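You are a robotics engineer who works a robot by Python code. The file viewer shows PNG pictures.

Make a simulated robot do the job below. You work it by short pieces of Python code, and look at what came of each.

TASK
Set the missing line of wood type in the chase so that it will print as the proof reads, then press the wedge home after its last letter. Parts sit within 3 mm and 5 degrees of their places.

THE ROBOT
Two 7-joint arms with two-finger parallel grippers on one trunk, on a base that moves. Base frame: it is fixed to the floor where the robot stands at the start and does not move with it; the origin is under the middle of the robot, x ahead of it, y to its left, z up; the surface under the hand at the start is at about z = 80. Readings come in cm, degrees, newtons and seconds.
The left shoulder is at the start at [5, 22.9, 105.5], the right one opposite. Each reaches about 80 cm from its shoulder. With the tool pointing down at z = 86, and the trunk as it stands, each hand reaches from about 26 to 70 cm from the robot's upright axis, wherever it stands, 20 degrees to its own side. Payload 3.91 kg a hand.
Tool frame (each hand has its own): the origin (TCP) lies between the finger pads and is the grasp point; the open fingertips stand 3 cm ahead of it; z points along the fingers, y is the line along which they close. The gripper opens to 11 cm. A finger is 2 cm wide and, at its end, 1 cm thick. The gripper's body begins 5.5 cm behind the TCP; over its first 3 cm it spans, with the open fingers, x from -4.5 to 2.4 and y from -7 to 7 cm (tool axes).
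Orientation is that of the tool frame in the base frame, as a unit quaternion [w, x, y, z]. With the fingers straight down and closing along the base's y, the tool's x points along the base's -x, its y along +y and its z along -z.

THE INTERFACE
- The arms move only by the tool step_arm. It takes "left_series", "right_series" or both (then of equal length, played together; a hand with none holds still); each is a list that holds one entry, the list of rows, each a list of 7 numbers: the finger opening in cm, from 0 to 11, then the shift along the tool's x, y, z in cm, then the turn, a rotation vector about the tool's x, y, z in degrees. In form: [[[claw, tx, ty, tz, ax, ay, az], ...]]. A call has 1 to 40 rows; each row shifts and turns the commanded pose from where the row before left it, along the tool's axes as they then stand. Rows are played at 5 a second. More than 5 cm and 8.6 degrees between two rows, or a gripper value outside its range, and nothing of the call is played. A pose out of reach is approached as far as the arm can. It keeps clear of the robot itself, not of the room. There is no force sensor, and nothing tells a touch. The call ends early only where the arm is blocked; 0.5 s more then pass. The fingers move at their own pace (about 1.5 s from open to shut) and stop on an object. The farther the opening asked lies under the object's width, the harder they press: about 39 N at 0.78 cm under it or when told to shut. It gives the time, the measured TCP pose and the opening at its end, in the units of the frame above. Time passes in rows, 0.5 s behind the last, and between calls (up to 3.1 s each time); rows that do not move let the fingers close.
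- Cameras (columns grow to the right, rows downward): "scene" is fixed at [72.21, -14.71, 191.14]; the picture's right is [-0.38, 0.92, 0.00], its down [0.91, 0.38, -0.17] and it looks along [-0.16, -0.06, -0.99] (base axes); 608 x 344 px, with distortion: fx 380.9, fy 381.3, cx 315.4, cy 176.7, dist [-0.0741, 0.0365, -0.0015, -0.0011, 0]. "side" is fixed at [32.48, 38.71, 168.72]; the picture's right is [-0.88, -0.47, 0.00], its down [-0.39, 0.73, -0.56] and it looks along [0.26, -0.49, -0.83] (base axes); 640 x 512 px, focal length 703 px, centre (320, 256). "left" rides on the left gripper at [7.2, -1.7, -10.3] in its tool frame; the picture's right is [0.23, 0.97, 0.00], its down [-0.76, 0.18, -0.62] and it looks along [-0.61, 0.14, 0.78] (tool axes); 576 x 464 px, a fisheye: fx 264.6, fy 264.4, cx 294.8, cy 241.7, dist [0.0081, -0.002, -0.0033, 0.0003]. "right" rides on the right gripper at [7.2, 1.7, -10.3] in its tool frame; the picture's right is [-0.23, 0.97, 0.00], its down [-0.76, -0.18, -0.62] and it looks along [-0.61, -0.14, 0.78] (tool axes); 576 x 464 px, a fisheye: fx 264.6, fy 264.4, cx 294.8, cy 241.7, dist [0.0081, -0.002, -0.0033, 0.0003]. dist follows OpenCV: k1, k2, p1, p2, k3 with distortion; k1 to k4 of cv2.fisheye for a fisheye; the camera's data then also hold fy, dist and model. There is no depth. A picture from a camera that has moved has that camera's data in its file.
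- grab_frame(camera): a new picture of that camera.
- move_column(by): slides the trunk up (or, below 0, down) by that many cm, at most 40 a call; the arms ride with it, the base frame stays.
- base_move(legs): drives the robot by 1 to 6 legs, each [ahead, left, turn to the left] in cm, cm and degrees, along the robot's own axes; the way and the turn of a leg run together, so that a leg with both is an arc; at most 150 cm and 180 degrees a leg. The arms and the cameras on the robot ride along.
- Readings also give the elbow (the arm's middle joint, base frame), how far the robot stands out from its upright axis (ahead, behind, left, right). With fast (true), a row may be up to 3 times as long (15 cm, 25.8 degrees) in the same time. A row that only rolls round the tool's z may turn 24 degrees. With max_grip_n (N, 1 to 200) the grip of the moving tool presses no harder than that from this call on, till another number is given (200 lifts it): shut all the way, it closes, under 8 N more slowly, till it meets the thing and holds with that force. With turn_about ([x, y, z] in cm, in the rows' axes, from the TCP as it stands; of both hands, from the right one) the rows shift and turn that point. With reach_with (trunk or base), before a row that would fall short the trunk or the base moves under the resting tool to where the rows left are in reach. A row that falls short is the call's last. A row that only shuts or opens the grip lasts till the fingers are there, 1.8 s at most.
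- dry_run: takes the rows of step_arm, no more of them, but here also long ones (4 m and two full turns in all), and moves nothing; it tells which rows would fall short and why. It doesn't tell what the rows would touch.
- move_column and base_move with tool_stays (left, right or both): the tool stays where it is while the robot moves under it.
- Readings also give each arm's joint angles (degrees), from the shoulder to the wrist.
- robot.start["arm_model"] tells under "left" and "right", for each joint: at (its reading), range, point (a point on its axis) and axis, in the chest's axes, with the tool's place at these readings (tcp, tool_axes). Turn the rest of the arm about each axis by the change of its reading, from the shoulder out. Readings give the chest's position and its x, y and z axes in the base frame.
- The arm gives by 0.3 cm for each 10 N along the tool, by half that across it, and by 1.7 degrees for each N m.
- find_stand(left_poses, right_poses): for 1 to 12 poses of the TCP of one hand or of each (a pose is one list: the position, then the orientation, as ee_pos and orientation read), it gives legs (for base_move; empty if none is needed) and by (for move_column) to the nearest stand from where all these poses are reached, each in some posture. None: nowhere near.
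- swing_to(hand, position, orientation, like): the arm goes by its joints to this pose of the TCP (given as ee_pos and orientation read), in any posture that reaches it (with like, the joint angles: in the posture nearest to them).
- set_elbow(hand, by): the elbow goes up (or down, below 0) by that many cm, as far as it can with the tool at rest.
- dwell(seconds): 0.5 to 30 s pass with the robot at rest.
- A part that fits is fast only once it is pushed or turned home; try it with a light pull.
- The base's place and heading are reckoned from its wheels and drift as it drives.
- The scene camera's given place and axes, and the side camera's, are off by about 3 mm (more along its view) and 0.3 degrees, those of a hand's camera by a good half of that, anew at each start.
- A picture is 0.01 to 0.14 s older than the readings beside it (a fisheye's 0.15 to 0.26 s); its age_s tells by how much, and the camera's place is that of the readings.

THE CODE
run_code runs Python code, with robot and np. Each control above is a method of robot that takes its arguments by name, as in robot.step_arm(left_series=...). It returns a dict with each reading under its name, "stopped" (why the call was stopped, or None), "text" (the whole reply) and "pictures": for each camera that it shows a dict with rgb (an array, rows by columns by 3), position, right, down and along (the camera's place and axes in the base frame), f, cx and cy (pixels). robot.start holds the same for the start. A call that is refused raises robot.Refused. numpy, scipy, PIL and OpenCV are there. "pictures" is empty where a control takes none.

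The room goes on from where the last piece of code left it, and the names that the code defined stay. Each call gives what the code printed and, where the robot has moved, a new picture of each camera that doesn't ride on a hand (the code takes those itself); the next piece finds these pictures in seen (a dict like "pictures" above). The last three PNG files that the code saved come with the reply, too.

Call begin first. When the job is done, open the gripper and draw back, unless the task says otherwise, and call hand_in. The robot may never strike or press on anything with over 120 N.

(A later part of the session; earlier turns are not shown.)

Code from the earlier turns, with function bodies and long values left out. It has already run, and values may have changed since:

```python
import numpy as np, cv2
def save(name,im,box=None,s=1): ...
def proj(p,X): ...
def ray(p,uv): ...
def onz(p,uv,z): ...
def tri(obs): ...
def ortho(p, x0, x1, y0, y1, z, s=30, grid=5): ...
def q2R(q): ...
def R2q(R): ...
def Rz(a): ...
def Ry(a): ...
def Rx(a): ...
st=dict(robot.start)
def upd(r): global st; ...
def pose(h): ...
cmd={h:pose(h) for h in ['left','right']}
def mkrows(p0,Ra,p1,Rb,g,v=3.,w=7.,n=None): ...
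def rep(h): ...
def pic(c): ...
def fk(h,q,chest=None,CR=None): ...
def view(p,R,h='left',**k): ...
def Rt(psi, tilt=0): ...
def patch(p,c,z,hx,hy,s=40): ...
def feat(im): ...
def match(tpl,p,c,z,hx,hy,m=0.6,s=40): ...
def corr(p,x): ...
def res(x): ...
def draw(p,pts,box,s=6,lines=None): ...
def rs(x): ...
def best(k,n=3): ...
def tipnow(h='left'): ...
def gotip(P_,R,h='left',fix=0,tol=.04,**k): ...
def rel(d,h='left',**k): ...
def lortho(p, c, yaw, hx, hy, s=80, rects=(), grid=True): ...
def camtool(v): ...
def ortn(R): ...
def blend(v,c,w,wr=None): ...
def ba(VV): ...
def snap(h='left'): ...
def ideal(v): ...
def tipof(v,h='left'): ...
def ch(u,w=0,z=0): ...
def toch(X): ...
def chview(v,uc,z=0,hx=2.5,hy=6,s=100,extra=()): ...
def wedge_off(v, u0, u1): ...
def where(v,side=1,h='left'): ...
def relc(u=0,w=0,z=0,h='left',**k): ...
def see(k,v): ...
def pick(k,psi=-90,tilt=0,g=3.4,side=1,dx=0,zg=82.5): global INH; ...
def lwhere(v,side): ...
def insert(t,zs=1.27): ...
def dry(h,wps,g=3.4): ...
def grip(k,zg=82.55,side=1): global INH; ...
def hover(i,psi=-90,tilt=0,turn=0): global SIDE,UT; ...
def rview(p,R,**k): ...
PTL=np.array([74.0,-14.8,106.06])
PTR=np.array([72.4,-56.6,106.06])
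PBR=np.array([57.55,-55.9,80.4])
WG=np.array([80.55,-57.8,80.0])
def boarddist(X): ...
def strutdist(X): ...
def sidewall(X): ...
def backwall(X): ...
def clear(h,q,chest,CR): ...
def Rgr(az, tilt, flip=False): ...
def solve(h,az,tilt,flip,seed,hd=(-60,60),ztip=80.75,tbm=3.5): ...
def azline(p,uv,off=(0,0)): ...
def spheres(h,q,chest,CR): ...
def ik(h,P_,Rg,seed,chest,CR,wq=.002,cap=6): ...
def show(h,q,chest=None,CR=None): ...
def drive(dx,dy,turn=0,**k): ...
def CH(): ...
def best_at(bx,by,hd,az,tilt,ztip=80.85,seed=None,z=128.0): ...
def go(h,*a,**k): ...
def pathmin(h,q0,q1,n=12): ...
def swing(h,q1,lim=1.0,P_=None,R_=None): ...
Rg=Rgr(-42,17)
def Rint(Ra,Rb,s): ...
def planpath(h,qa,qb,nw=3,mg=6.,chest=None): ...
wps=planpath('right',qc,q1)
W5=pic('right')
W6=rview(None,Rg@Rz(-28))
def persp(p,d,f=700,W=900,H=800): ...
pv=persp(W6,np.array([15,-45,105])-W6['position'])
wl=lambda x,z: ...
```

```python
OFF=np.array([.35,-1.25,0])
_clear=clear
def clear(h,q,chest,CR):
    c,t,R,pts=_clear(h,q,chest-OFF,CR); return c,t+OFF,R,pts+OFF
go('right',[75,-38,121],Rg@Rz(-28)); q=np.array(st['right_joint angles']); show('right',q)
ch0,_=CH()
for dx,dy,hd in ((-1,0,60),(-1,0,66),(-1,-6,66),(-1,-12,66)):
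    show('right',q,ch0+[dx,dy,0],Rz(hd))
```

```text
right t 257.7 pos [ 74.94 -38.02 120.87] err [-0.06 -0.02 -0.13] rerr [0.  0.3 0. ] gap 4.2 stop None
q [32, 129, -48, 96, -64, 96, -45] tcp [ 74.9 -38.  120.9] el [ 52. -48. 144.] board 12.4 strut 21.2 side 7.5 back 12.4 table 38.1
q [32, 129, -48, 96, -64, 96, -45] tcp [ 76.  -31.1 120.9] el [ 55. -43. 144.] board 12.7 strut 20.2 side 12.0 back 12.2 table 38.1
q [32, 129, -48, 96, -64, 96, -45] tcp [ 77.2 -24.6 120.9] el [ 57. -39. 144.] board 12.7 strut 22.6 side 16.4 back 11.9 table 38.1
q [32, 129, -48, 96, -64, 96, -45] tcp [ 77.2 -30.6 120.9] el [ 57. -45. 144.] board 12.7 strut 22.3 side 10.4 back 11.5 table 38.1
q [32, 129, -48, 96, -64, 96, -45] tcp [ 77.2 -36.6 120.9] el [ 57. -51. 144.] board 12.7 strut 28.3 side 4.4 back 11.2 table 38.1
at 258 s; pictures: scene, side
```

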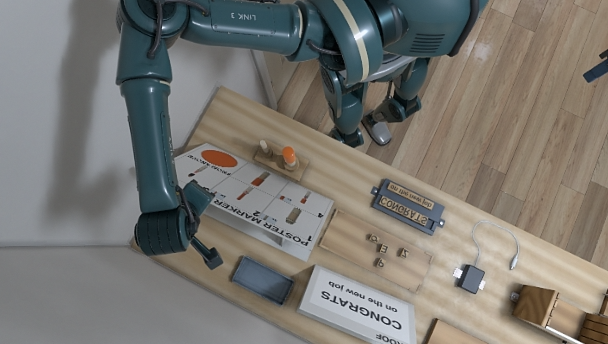

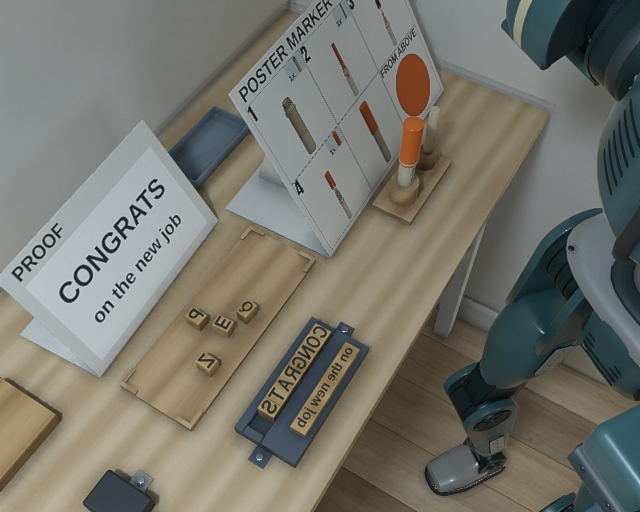

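```python
r=drive(-2,0)
r=drive(0,0,12)
if not r['stopped']: r=drive(0,-6)
show('right',st['right_joint angles']);
```

```text
None [13.7, -15.8, 53.4] [13.81, -16.1, 127.43] [39.2, 29.5, 52.6, 66.9] 258.9
None [14.18, -16.03, 65.3] [13.89, -16.13, 127.54] [39.2, 29.5, 52.5, 67.0] 260.2
None [14.02, -21.93, 65.4] [14.05, -22.05, 127.51] [39.1, 29.5, 52.5, 67.0] 261.5
q [32, 129, -48, 96, -64, 96, -45] tcp [ 76.5 -31.4 121. ] el [ 56. -45. 144.] board 12.8 strut 22.5 side 9.9 back 12.2 table 38.2
at 261 s; pictures: scene, side
```

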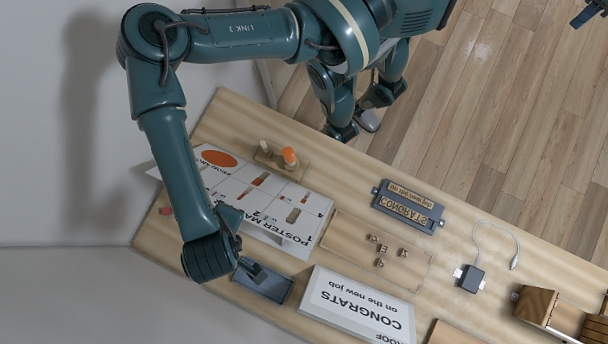

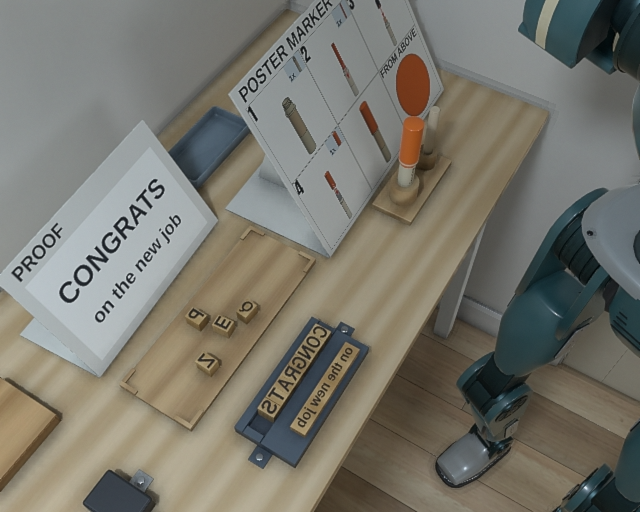

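```python
r=drive(0,-5.5); show('right',st['right_joint angles'])
r=drive(2.2,0); show('right',st['right_joint angles'])
r=upd(robot.move_column(by=float(st['trunk travel left (down, up)'][1]-.15))); print(r['stopped'],r['chest position'])
for h in cmd: cmd[h]=pose(h)
W7=pic('right'); W7['tp'],W7['tR']=pose('right')
save('a.png',W7,None,2)
```

```text
None [13.98, -27.52, 65.2] [14.05, -27.57, 127.37] [39.1, 29.5, 52.5, 67.0] 262.8
q [32, 129, -48, 96, -64, 96, -45] tcp [ 76.5 -37.  120.9] el [ 56. -51. 143.] board 12.7 strut 28.0 side 4.3 back 11.9 table 38.1
None [16.09, -27.75, 65.2] [16.3, -27.31, 127.43] [39.2, 29.5, 52.4, 67.1] 264.0
q [32, 129, -48, 96, -64, 96, -45] tcp [ 78.7 -36.7 120.9] el [ 58. -51. 144.] board 12.8 strut 27.7 side 4.8 back 9.6 table 38.1
None [16.14, -27.24, 128.03]
at 265 s; pictures: scene, side, a.png
```

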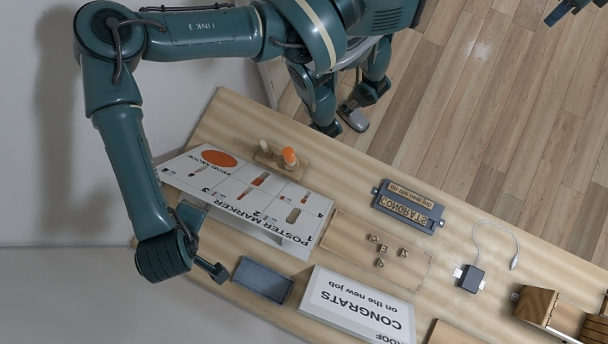

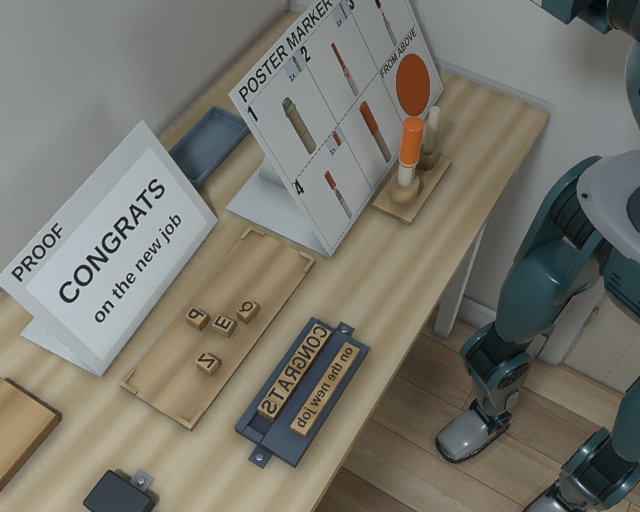

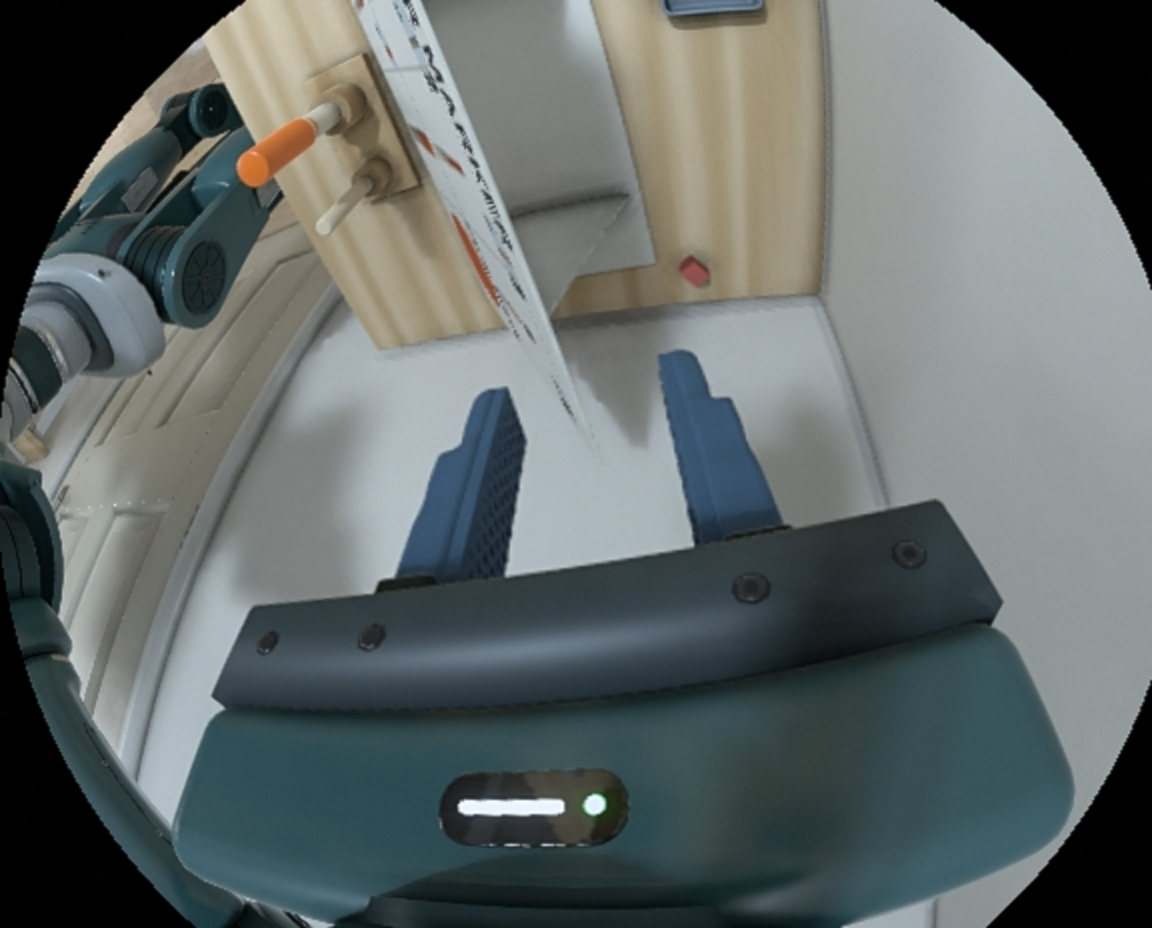

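```python
Rg=Rgr(-45,17)
def plan_down(tips,seed,wq=.0004,cap=5.5):
    q=np.array(seed,float); out=[]
    for tp in tips:
        q,ok=ik('right',np.array(tp)-Rg@[0,0,2.55],Rg,q,*CH(),wq=wq,cap=cap); print(ok,end=' '); show('right',q); out.append(q)
    return out
Wc=WG+OFF
tips=[np.r_[Wc[:2],0]+d for d in ([0,0,80.85],[0,.3,83],[0,1,87],[0,3,93],[0,5,100],[0,8,108],[0,11,116])]
Q=plan_down(tips,[41,83,-140,46,-10,47,-57])
print(pathmin('right',np.array(st['right_joint angles']),Q[-1]))
```

```text
True q [38, 83, -141, 45, -4, 46, -62] tcp [ 81.4 -58.5  83.3] el [ 68. -43. 123.] board 2.6 strut 6.5 side 1.1 back 1.9 table 0.9
True q [44, 89, -136, 51, -19, 46, -55] tcp [ 81.4 -58.2  85.4] el [ 67. -45. 126.] board 4.1 strut 6.7 side 1.4 back 1.9 table 3.1
True q [42, 99, -121, 60, -39, 49, -45] tcp [ 81.4 -57.5  89.4] el [ 66. -48. 130.] board 6.4 strut 7.1 side 2.1 back 1.9 table 7.1
True q [32, 109, -102, 70, -48, 54, -38] tcp [ 81.4 -55.5  95.4] el [ 64. -49. 135.] board 4.4 strut 7.8 side 4.1 back 2.0 table 13.1
True q [25, 119, -89, 78, -49, 60, -35] tcp [ 81.4 -53.5 102.4] el [ 62. -49. 140.] board 4.3 strut 11.2 side 6.1 back 2.2 table 20.1
True q [21, 128, -79, 83, -49, 69, -33] tcp [ 81.4 -50.5 110.4] el [ 60. -48. 144.] board 5.1 strut 22.1 side 7.0 back 2.3 table 28.1
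True q [18, 135, -69, 83, -46, 79, -32] tcp [ 81.4 -47.5 118.4] el [ 58. -47. 148.] board 11.2 strut 28.3 side 8.1 back 2.5 table 36.1
{'board': 10.9, 'strut': 28.3, 'side': 4.8, 'back': 2.5, 'table': 35.9}
at 265 s; pictures: none, as the robot has not moved
```

```python
def overlay(W):
    ln=[(PTL+OFF,PTR+OFF),(PBR+OFF,PTR+OFF),
        (np.array([40,-60.5,80])+OFF,np.array([94.3,-63.3,80])+OFF),(np.array([94.3,-63.3,80])+OFF,np.array([96.2,-30,80])+OFF)]
    return draw(W,[PTR+OFF,WG+OFF+[0,0,1.5]],(150,0,500,290),3,ln)
save('a.png',overlay(W7))
save('b.png',ortho(W7,72,98,-68,-42,80,40,2))
```

```text
at 265 s; pictures: a.png, b.png
```

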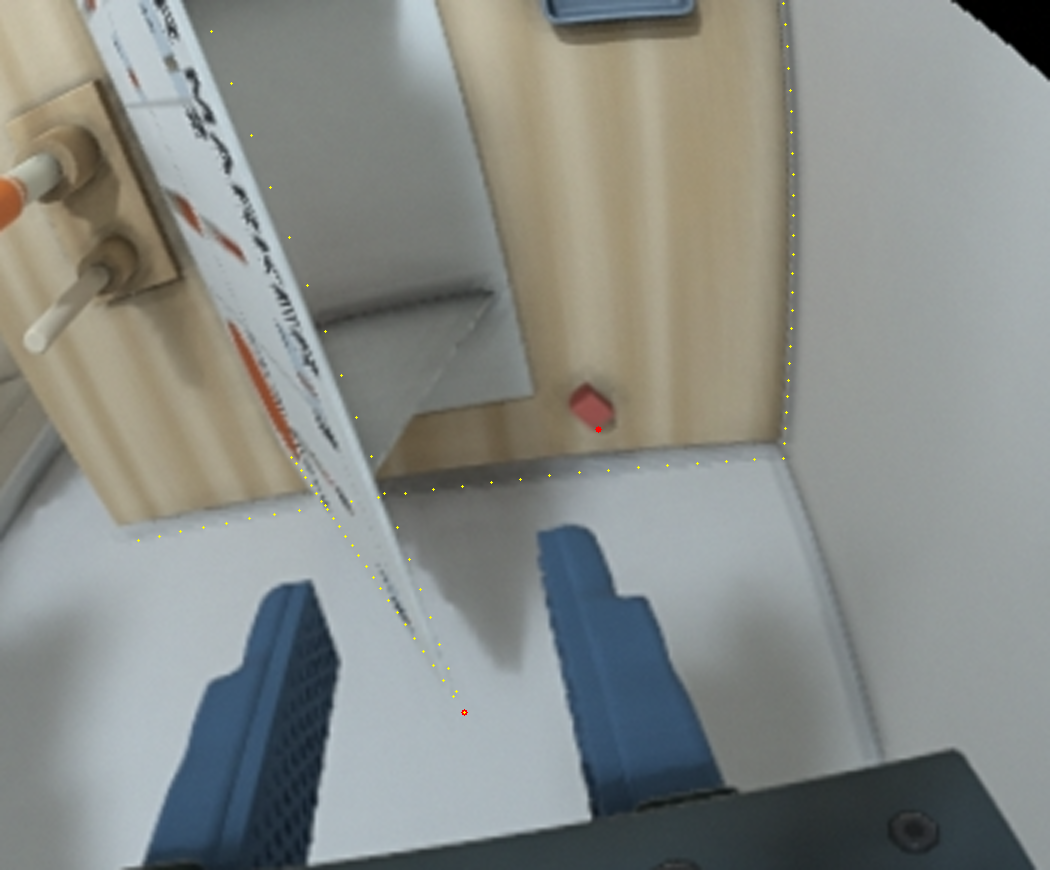

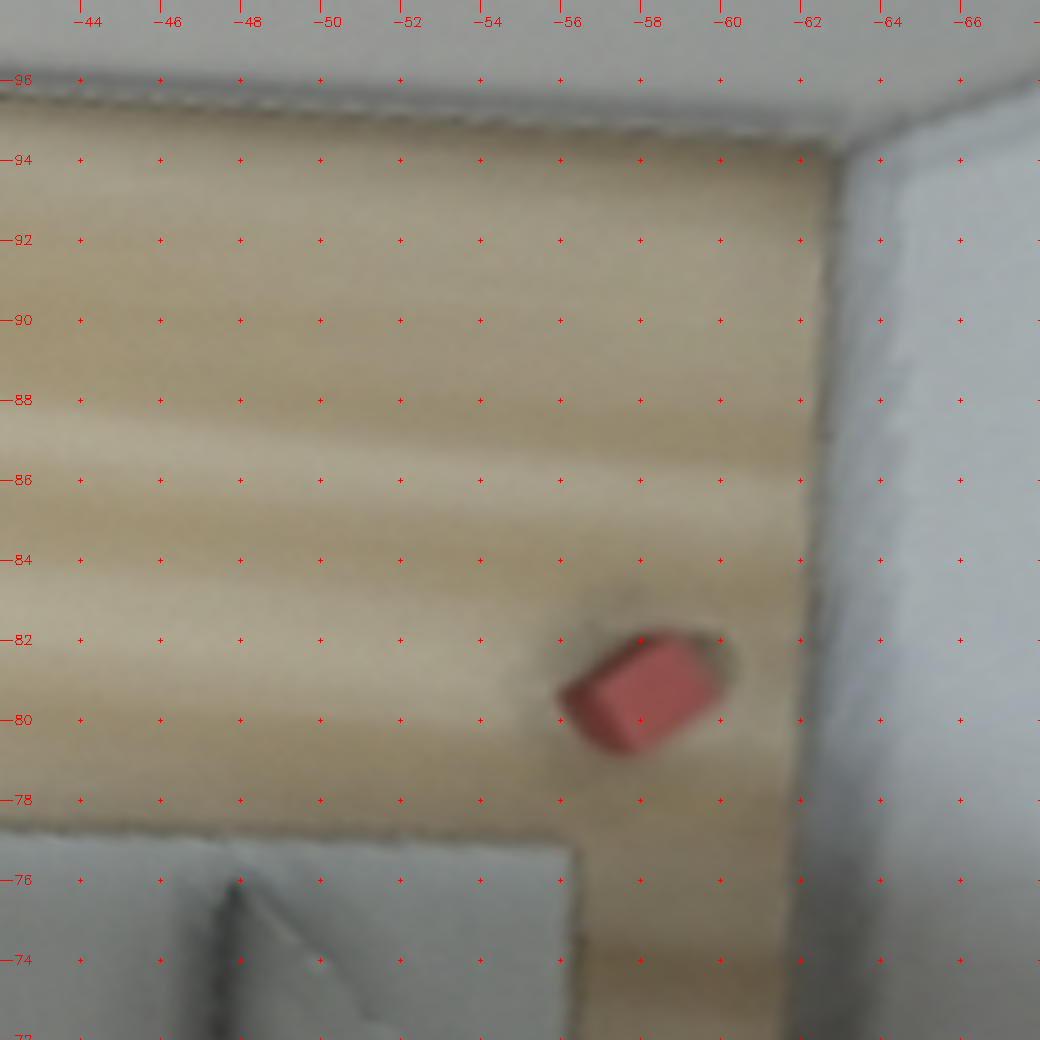

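```python
OFF=np.array([.15,.35,0]); Wc=WG+OFF
Rg=Rgr(-43,19.5)
tips=[np.r_[Wc[:2],0]+d for d in ([0,0,80.85],[0,.3,83],[-.2,1,87],[-.4,3,93],[-.4,5,100],[-.6,7,108],[-1.5,10,116])]
Q=plan_down(tips,[41,83,-140,46,-10,47,-57])
swing('right',Q[-1])
W8=pic('right'); W8['tp'],W8['tR']=pose('right')
save('a.png',overlay(W8)); save('b.png',ortho(W8,72,98,-68,-42,80,40,2))
```

```text
True q [45, 84, -142, 48, -16, 46, -55] tcp [ 81.3 -56.8  83.3] el [ 68. -43. 124.] board 3.0 strut 6.5 side 1.5 back 1.8 table 0.9
True q [50, 90, -136, 54, -32, 48, -48] tcp [ 81.3 -56.5  85.4] el [ 67. -45. 126.] board 4.3 strut 6.7 side 1.8 back 1.9 table 3.1
True q [40, 99, -114, 63, -46, 51, -40] tcp [ 81.1 -55.8  89.4] el [ 66. -48. 130.] board 6.4 strut 6.9 side 2.5 back 2.1 table 7.1
True q [21, 109, -93, 73, -48, 54, -36] tcp [ 80.9 -53.8  95.4] el [ 65. -48. 136.] board 4.2 strut 7.4 side 4.5 back 2.4 table 13.1
True q [18, 119, -84, 81, -49, 60, -34] tcp [ 80.9 -51.8 102.4] el [ 63. -48. 141.] board 4.0 strut 10.8 side 6.5 back 2.5 table 20.1
True q [16, 129, -77, 85, -48, 68, -33] tcp [ 80.7 -49.8 110.4] el [ 60. -47. 145.] board 4.6 strut 21.5 side 6.8 back 2.8 table 28.1
True q [15, 138, -68, 87, -45, 78, -33] tcp [ 79.8 -46.8 118.4] el [ 57. -46. 149.] board 10.5 strut 29.9 side 7.8 back 3.9 table 36.1
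path {'board': 10.4, 'strut': 29.9, 'side': 3.2, 'back': 3.9, 'table': 35.8}
right t 266.1 pos [ 79.79 -46.68 118.36] err [ 0.01  0.15 -0.04] rerr [0.3 0.1 0.1] gap 4.2 stop None
q [15, 138, -68, 88, -45, 78, -32] tcp [ 79.8 -46.7 118.3] el [ 57. -46. 149.] board 10.5 strut 30.0 side 7.6 back 3.9 table 36.0
at 266 s; pictures: scene, side, a.png, b.png
```

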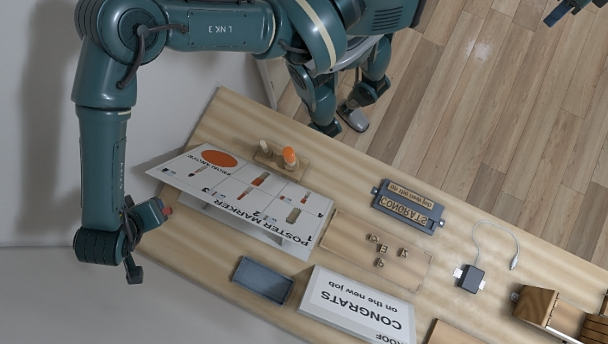

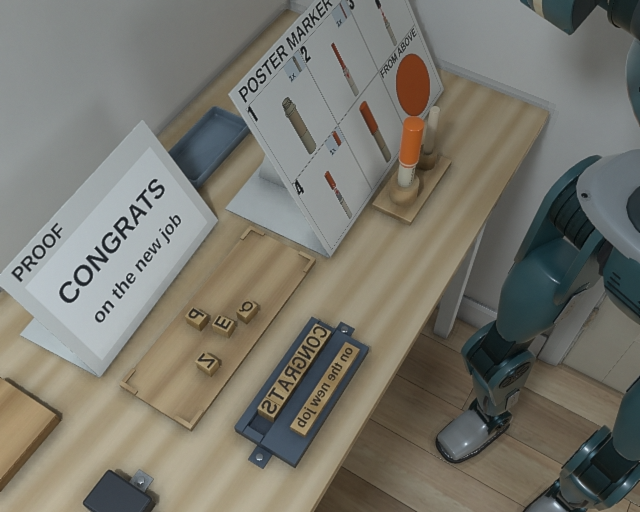

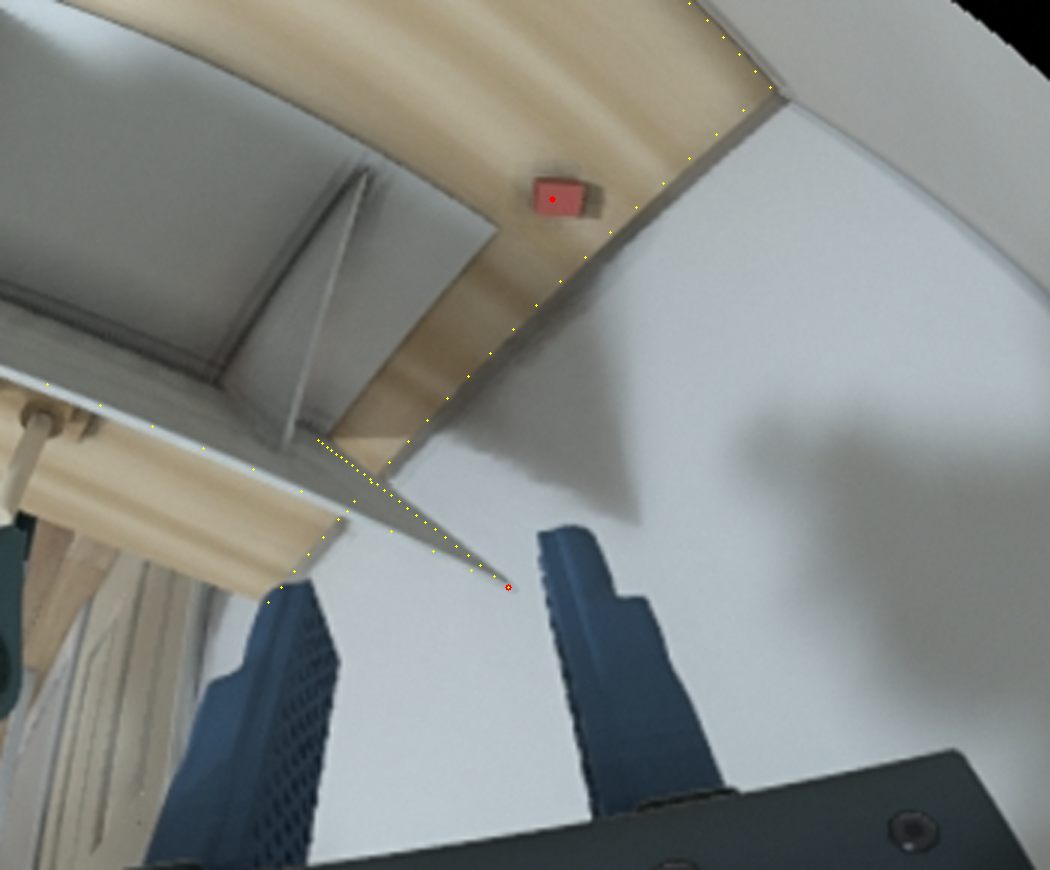

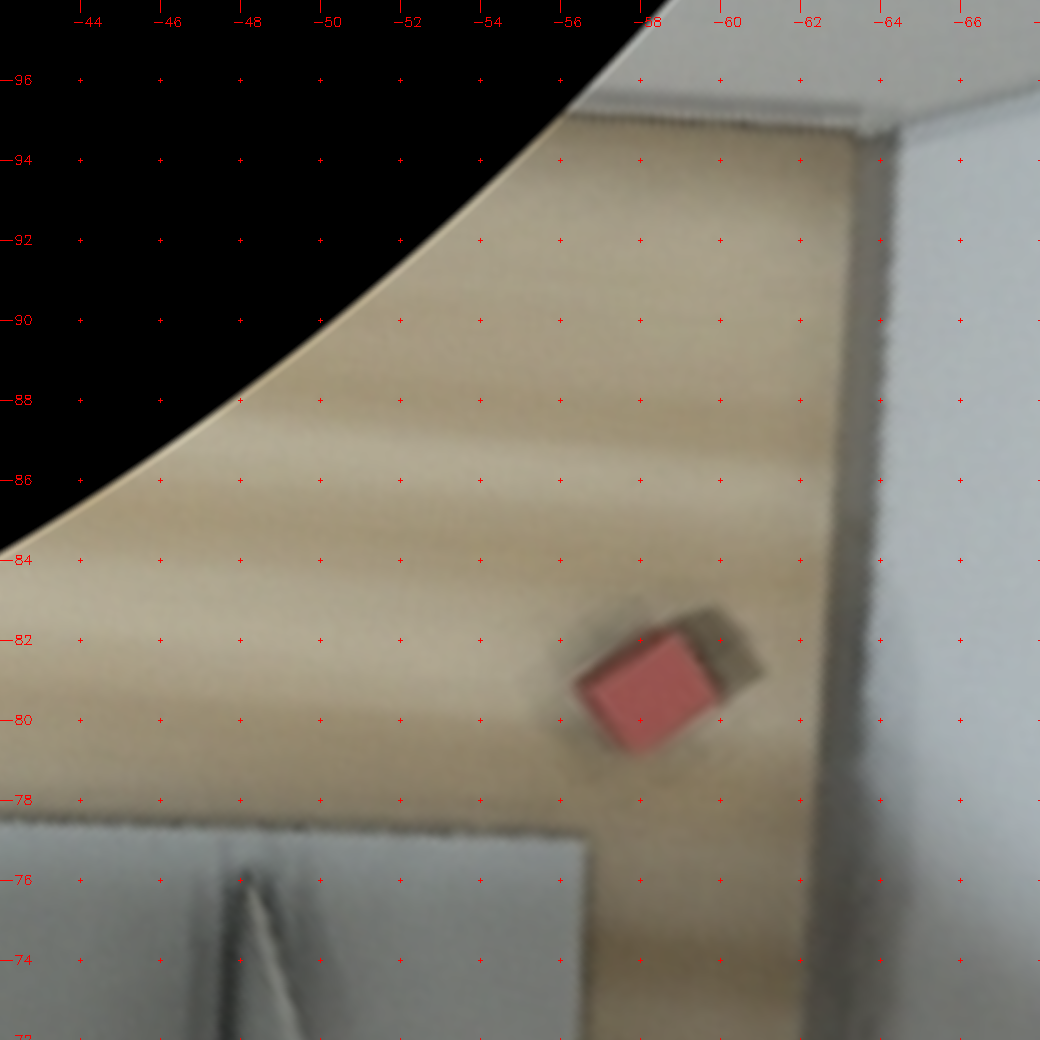

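```python
OFF=np.array([.3,0.05,0]); Wc=WG+OFF
Rg=Rgr(-44.5,19.5)
tips=[np.r_[Wc[:2],0]+d for d in ([0,0,80.85],[0,.3,83],[-.2,1,87],[-.4,3,93],[-.4,5,100],[-.6,7,108])]
Q=plan_down(tips,[45,84,-142,48,-16,46,-55])
swing('right',Q[5]); swing('right',Q[4])
W9=pic('right'); W9['tp'],W9['tR']=pose('right')
save('a.png',W9,None,2); save('b.png',ortho(W9,74,88,-65,-51,81.5,70,1))
```

```text
True q [43, 82, -142, 46, -12, 47, -56] tcp [ 81.4 -57.1  83.3] el [ 68. -43. 123.] board 2.9 strut 6.5 side 1.4 back 1.6 table 0.9
True q [50, 89, -138, 52, -28, 48, -49] tcp [ 81.4 -56.8  85.4] el [ 67. -45. 126.] board 4.3 strut 6.7 side 1.7 back 1.7 table 3.1
True q [46, 99, -120, 61, -47, 52, -39] tcp [ 81.2 -56.1  89.4] el [ 66. -48. 130.] board 6.4 strut 6.9 side 2.4 back 1.9 table 7.1
True q [24, 108, -95, 72, -48, 55, -35] tcp [ 81.  -54.1  95.4] el [ 65. -48. 135.] board 4.4 strut 7.4 side 4.4 back 2.2 table 13.1
True q [19, 118, -85, 79, -49, 61, -33] tcp [ 81.  -52.1 102.4] el [ 63. -48. 140.] board 4.1 strut 10.8 side 6.4 back 2.3 table 20.1
True q [17, 128, -77, 84, -48, 69, -32] tcp [ 80.8 -50.1 110.4] el [ 60. -47. 145.] board 4.7 strut 21.6 side 6.7 back 2.6 table 28.1
path {'board': 4.7, 'strut': 21.6, 'side': 6.7, 'back': 2.6, 'table': 28.1}
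right t 267.1 pos [ 80.81 -50.1  110.37] err [-0.04  0.04 -0.03] rerr [ 0.3 -0.   0.3] gap 4.2 stop None
q [17, 128, -77, 84, -47, 69, -33] tcp [ 80.8 -50.1 110.4] el [ 60. -47. 145.] board 4.6 strut 21.5 side 6.9 back 2.6 table 28.0
path {'board': 3.9, 'strut': 10.8, 'side': 6.4, 'back': 2.3, 'table': 20.1}
right t 268.1 pos [ 81.03 -51.95 102.36] err [ 0.02  0.19 -0.08] rerr [ 0.3  0.1 -0.2] gap 4.2 stop None
q [18, 118, -84, 79, -48, 60, -34] tcp [ 81.  -52.  102.4] el [ 63. -48. 140.] board 4.1 strut 10.8 side 6.4 back 2.3 table 20.1
at 268 s; pictures: scene, side, a.png, b.png
```

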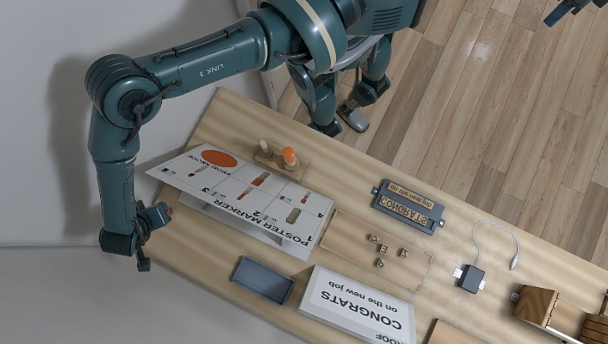

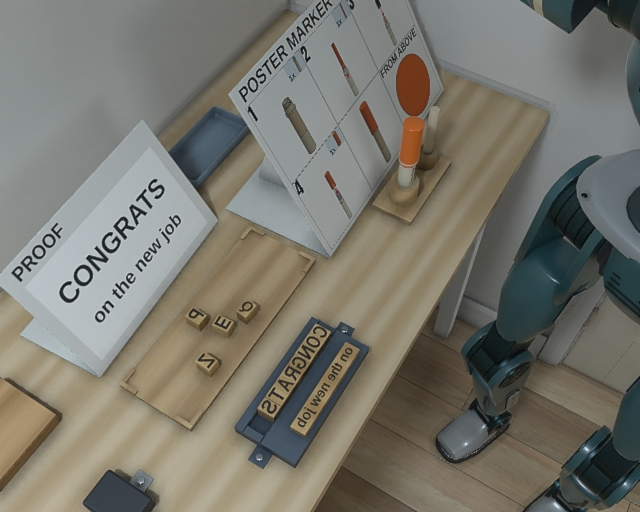

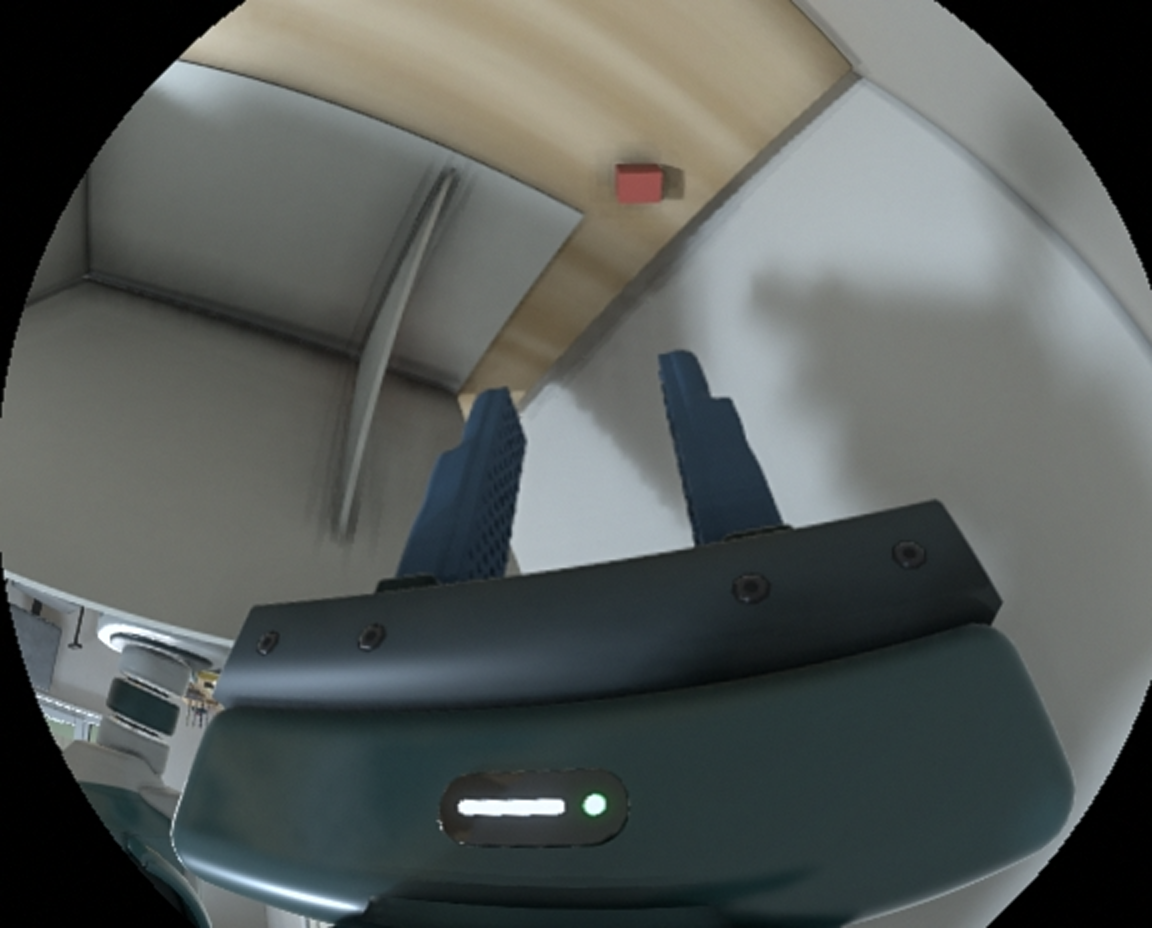

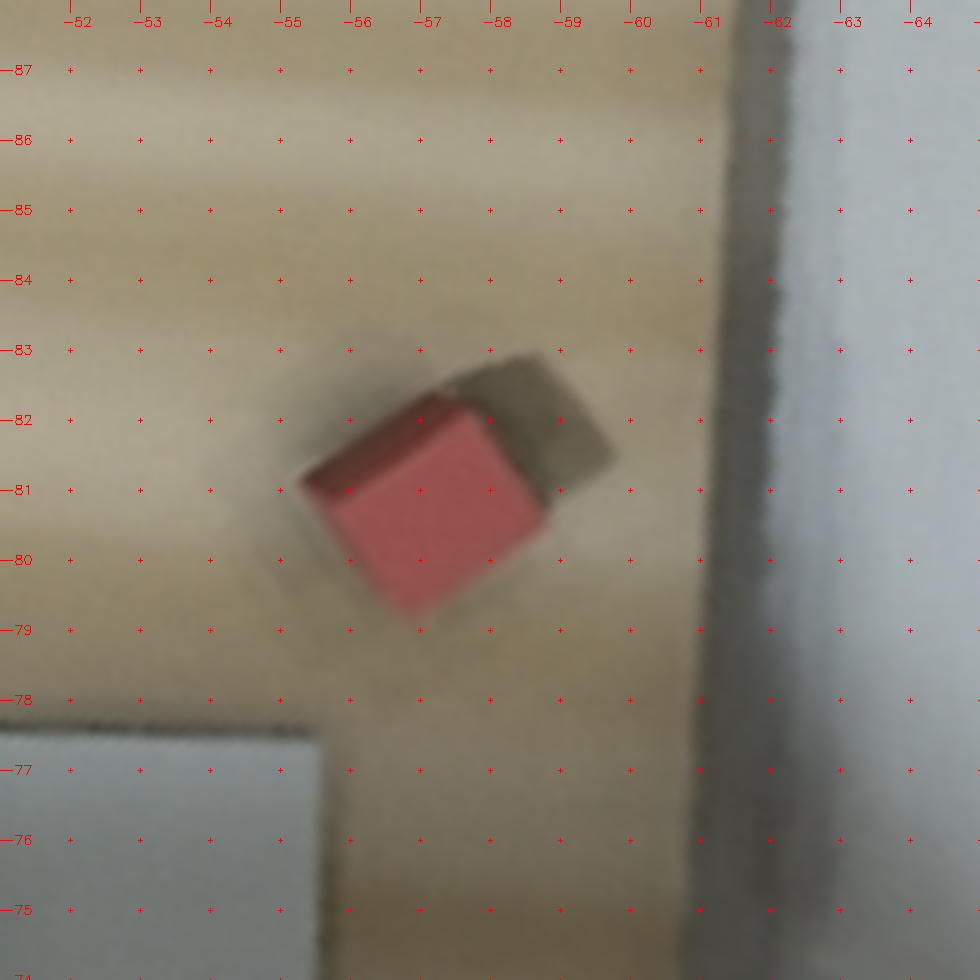

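```python
def rsnap():
    upd(robot.dwell(seconds=.6)); q=pic('right'); q['tp'],q['tR']=pose('right'); q['cmd']=cmd['right']; return q
W9=rsnap(); i1=ortho(W9,76,86,-64,-54,81.5,65,1)
swing('right',Q[3]); W10=rsnap(); i2=ortho(W10,76,86,-64,-54,81.5,65,1)
save('b.png',np.hstack([i1,i2])); print(W9['position'],W10['position'])
```

```text
path {'board': 3.4, 'strut': 7.4, 'side': 4.4, 'back': 2.2, 'table': 13.1}
right t 269.7 pos [ 81.01 -54.16  95.38] err [-0.03 -0.01 -0.03] rerr [ 0.2 -0.1 -0.2] gap 4.2 stop None
q [21, 108, -93, 72, -46, 54, -36] tcp [ 81.1 -54.1  95.4] el [ 65. -48. 135.] board 4.4 strut 7.4 side 4.4 back 2.1 table 13.1
[ 89.4  -45.88 109.76] [ 89.5  -47.98 102.79]
at 270 s; pictures: scene, side, b.png
```

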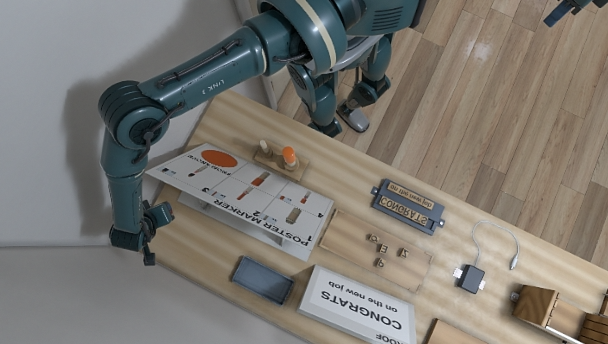

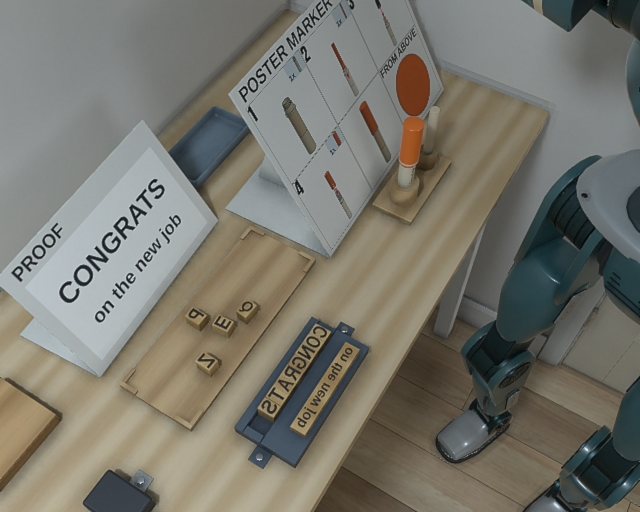

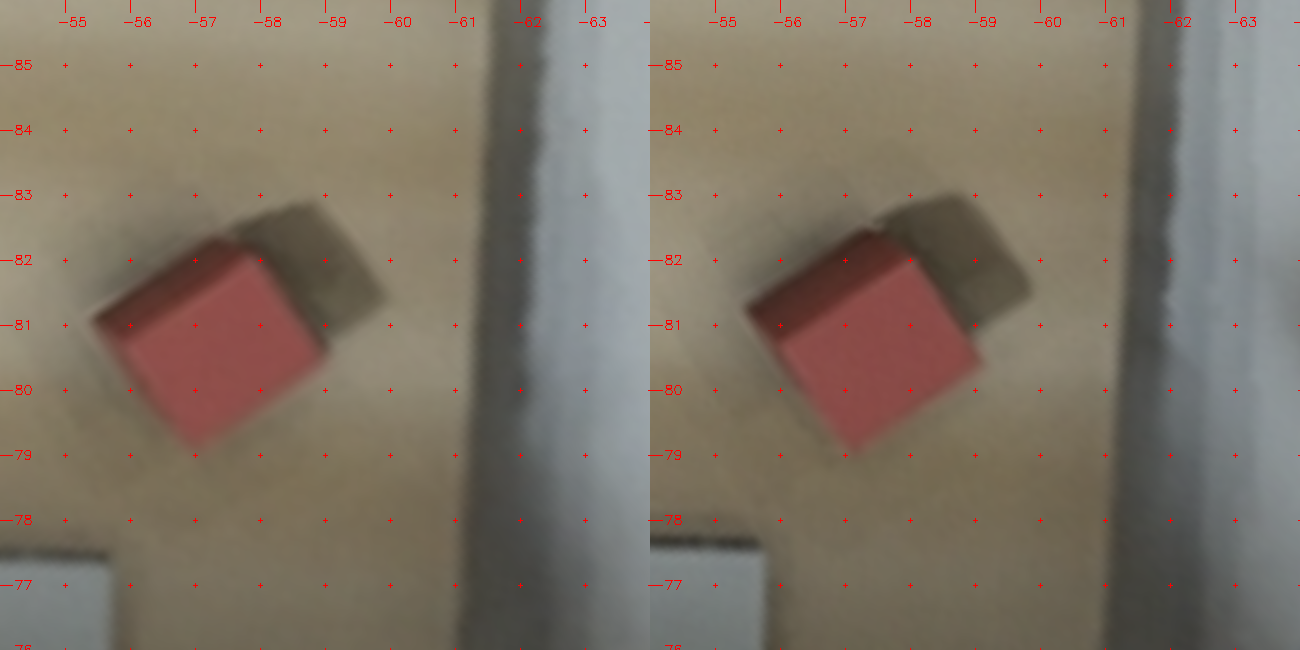

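```python
OFF=np.array([.1,0.3,0]); Wc=np.array([80.55,-57.52,80])
Rg=Rgr(-46,19); nn=Rz(-46)[:,1]
G0=np.r_[Wc[:2],0]-.15*nn
tips=[G0+d for d in ([0,0,80.7],[0,0,82.4],[0,.4,84.5],[-.2,1.2,88])]
Q=plan_down(tips,[45,84,-142,48,-16,46,-55])
go('right',g=3.8,hold=2)
swing('right',Q[3]); swing('right',Q[2])
W11=rsnap()
save('a.png',W11,None,2); save('b.png',ortho(W11,75,87,-64,-52,81.45,70,1))
```

```text
True q [43, 83, -142, 47, -12, 47, -55] tcp [ 81.  -57.   83.1] el [ 68. -43. 123.] board 2.9 strut 6.5 side 1.1 back 1.7 table 0.8
True q [50, 88, -141, 51, -23, 47, -50] tcp [ 81.  -57.   84.8] el [ 67. -45. 125.] board 4.0 strut 6.8 side 1.1 back 1.7 table 2.5
True q [48, 94, -129, 56, -36, 49, -44] tcp [ 81.  -56.6  86.9] el [ 67. -47. 128.] board 5.1 strut 6.9 side 1.5 back 1.7 table 4.6
True q [33, 101, -109, 64, -44, 51, -39] tcp [ 80.8 -55.8  90.4] el [ 66. -48. 131.] board 6.2 strut 7.0 side 2.3 back 2.0 table 8.1
right t 271.1 pos [ 81.01 -54.17  95.34] err [-0.03 -0.02 -0.07] rerr [ 0.2 -0.1 -0.2] gap 3.78 stop None
path {'board': 4.5, 'strut': 7.0, 'side': 2.3, 'back': 2.0, 'table': 8.1}
right t 272.1 pos [ 80.86 -55.79  90.5 ] err [0.02 0.05 0.09] rerr [0.1 0.2 0.2] gap 3.78 stop None
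q [28, 101, -105, 65, -42, 51, -39] tcp [ 80.9 -55.8  90.4] el [ 66. -47. 131.] board 6.3 strut 7.1 side 2.3 back 1.9 table 8.1
path {'board': 5.0, 'strut': 6.9, 'side': 1.3, 'back': 1.7, 'table': 4.3}
right t 273.3 pos [ 81.24 -56.73  86.67] err [ 0.16 -0.01  0.02] rerr [ 0.2  0.3 -0.1] gap 3.78 stop None
q [29, 92, -114, 55, -32, 49, -46] tcp [ 81.  -56.7  86.6] el [ 67. -46. 127.] board 5.1 strut 6.9 side 1.4 back 1.7 table 4.3
at 274 s; pictures: scene, side, a.png, b.png
```

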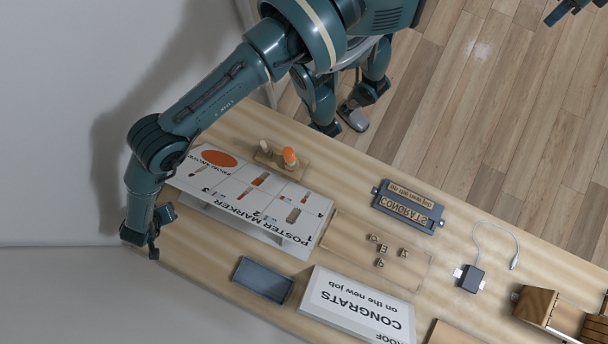

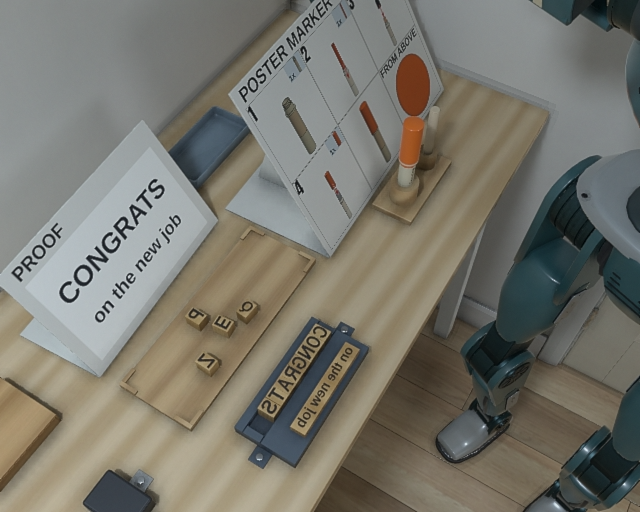

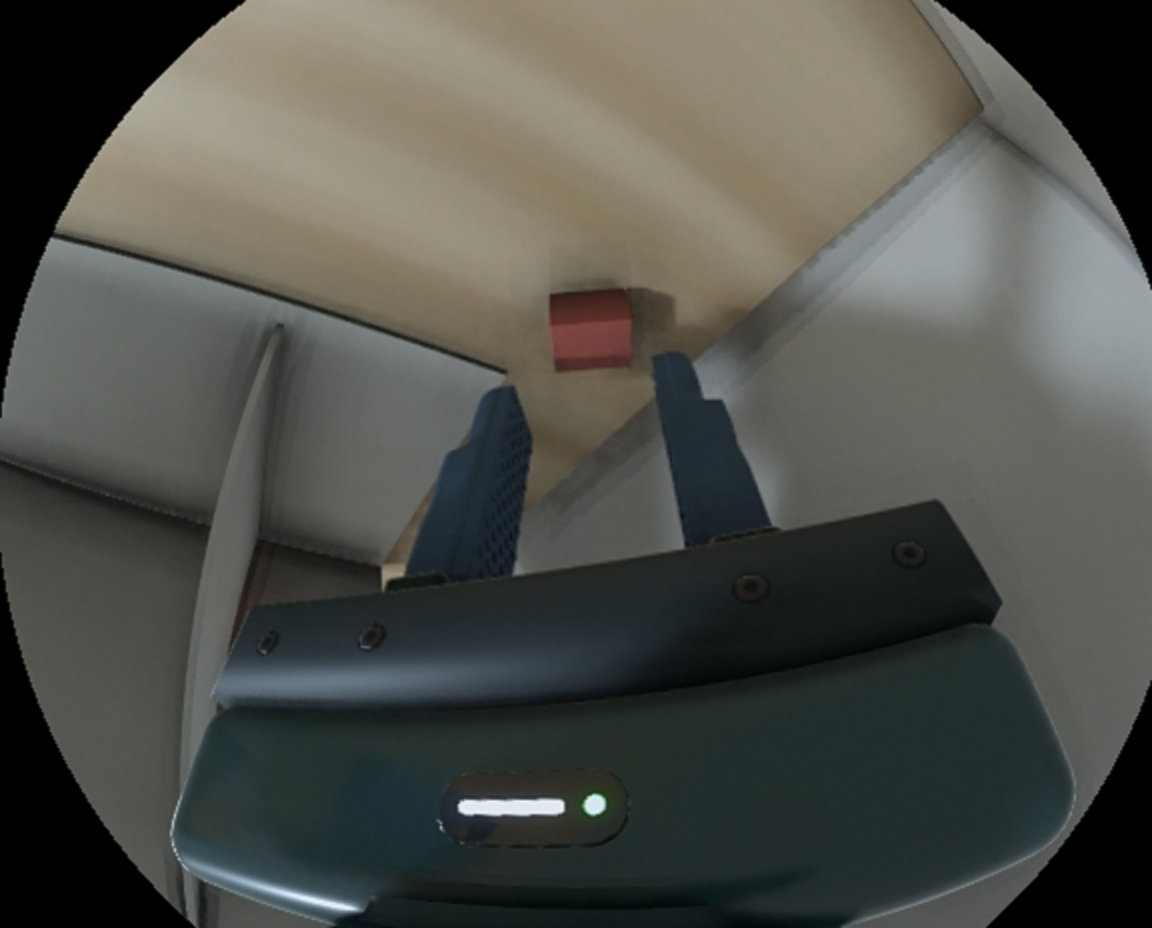

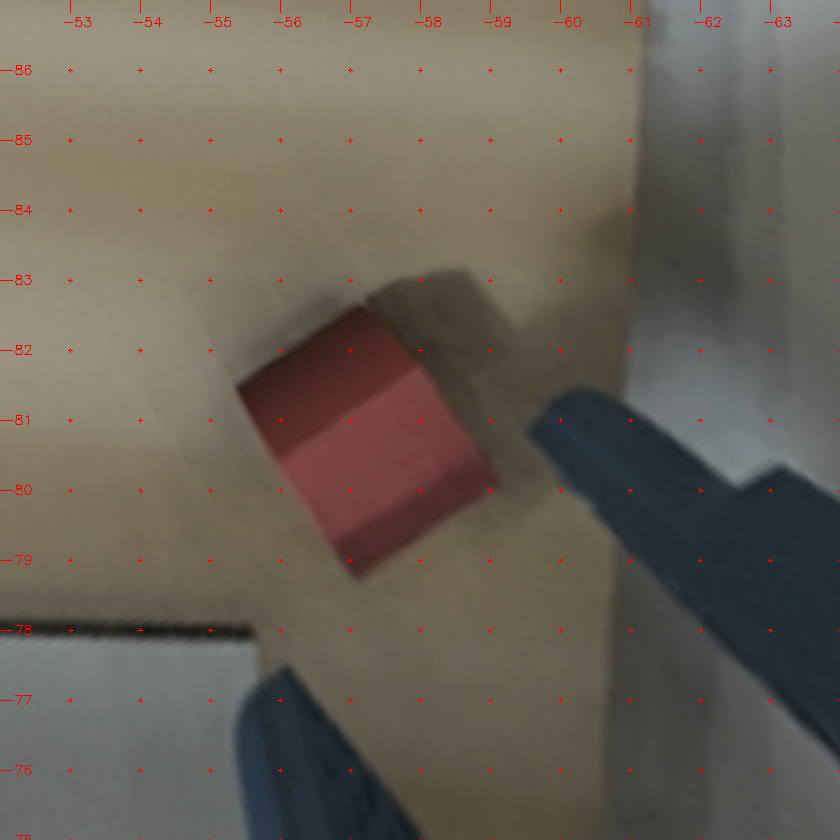

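```python
Wc=np.array([80.42,-57.52,80]); G0=np.r_[Wc[:2],0]-.15*nn
tp=G0+[0,0,82.2]
q,ok=ik('right',tp-Rg@[0,0,2.55],Rg,np.array([40,87,-135,50,-18,47,-52.]),*CH(),wq=.001,cap=5); show('right',q)
swing('right',q,lim=.8,P_=tp-Rg@[0,0,2.55],R_=Rg)
W12=rsnap(); print(tipnow('right'))
v=W12; g=st['right_finger_gap']/2+.085
pts=[v['tp']+v['tR']@np.array([x,y,2.55]) for x in(-.95,.95) for y in(-g,g)]
save('a.png',draw(v,pts,(220,130,380,270),7)); save('b.png',ortho(v,75,87,-64,-52,81.5,70,1))
```

```text
q [43, 88, -134, 51, -23, 47, -50] tcp [ 80.9 -57.   84.6] el [ 67. -45. 125.] board 3.8 strut 6.7 side 1.1 back 1.8 table 2.3
path {'board': 3.8, 'strut': 6.7, 'side': 1.0, 'back': 1.6, 'table': 2.3}
right t 275.1 pos [ 80.89 -57.01  84.67] err [-0.02  0.04  0.06] rerr [ 0.1  0.3 -0.1] gap 3.78 stop None
q [27, 88, -116, 51, -25, 48, -49] tcp [ 80.9 -57.1  84.8] el [ 67. -45. 125.] board 3.9 strut 6.8 side 1.0 back 1.8 table 2.4
[ 80.27989794 -57.54184627  82.23100284]
at 276 s; pictures: scene, side, a.png, b.png
```

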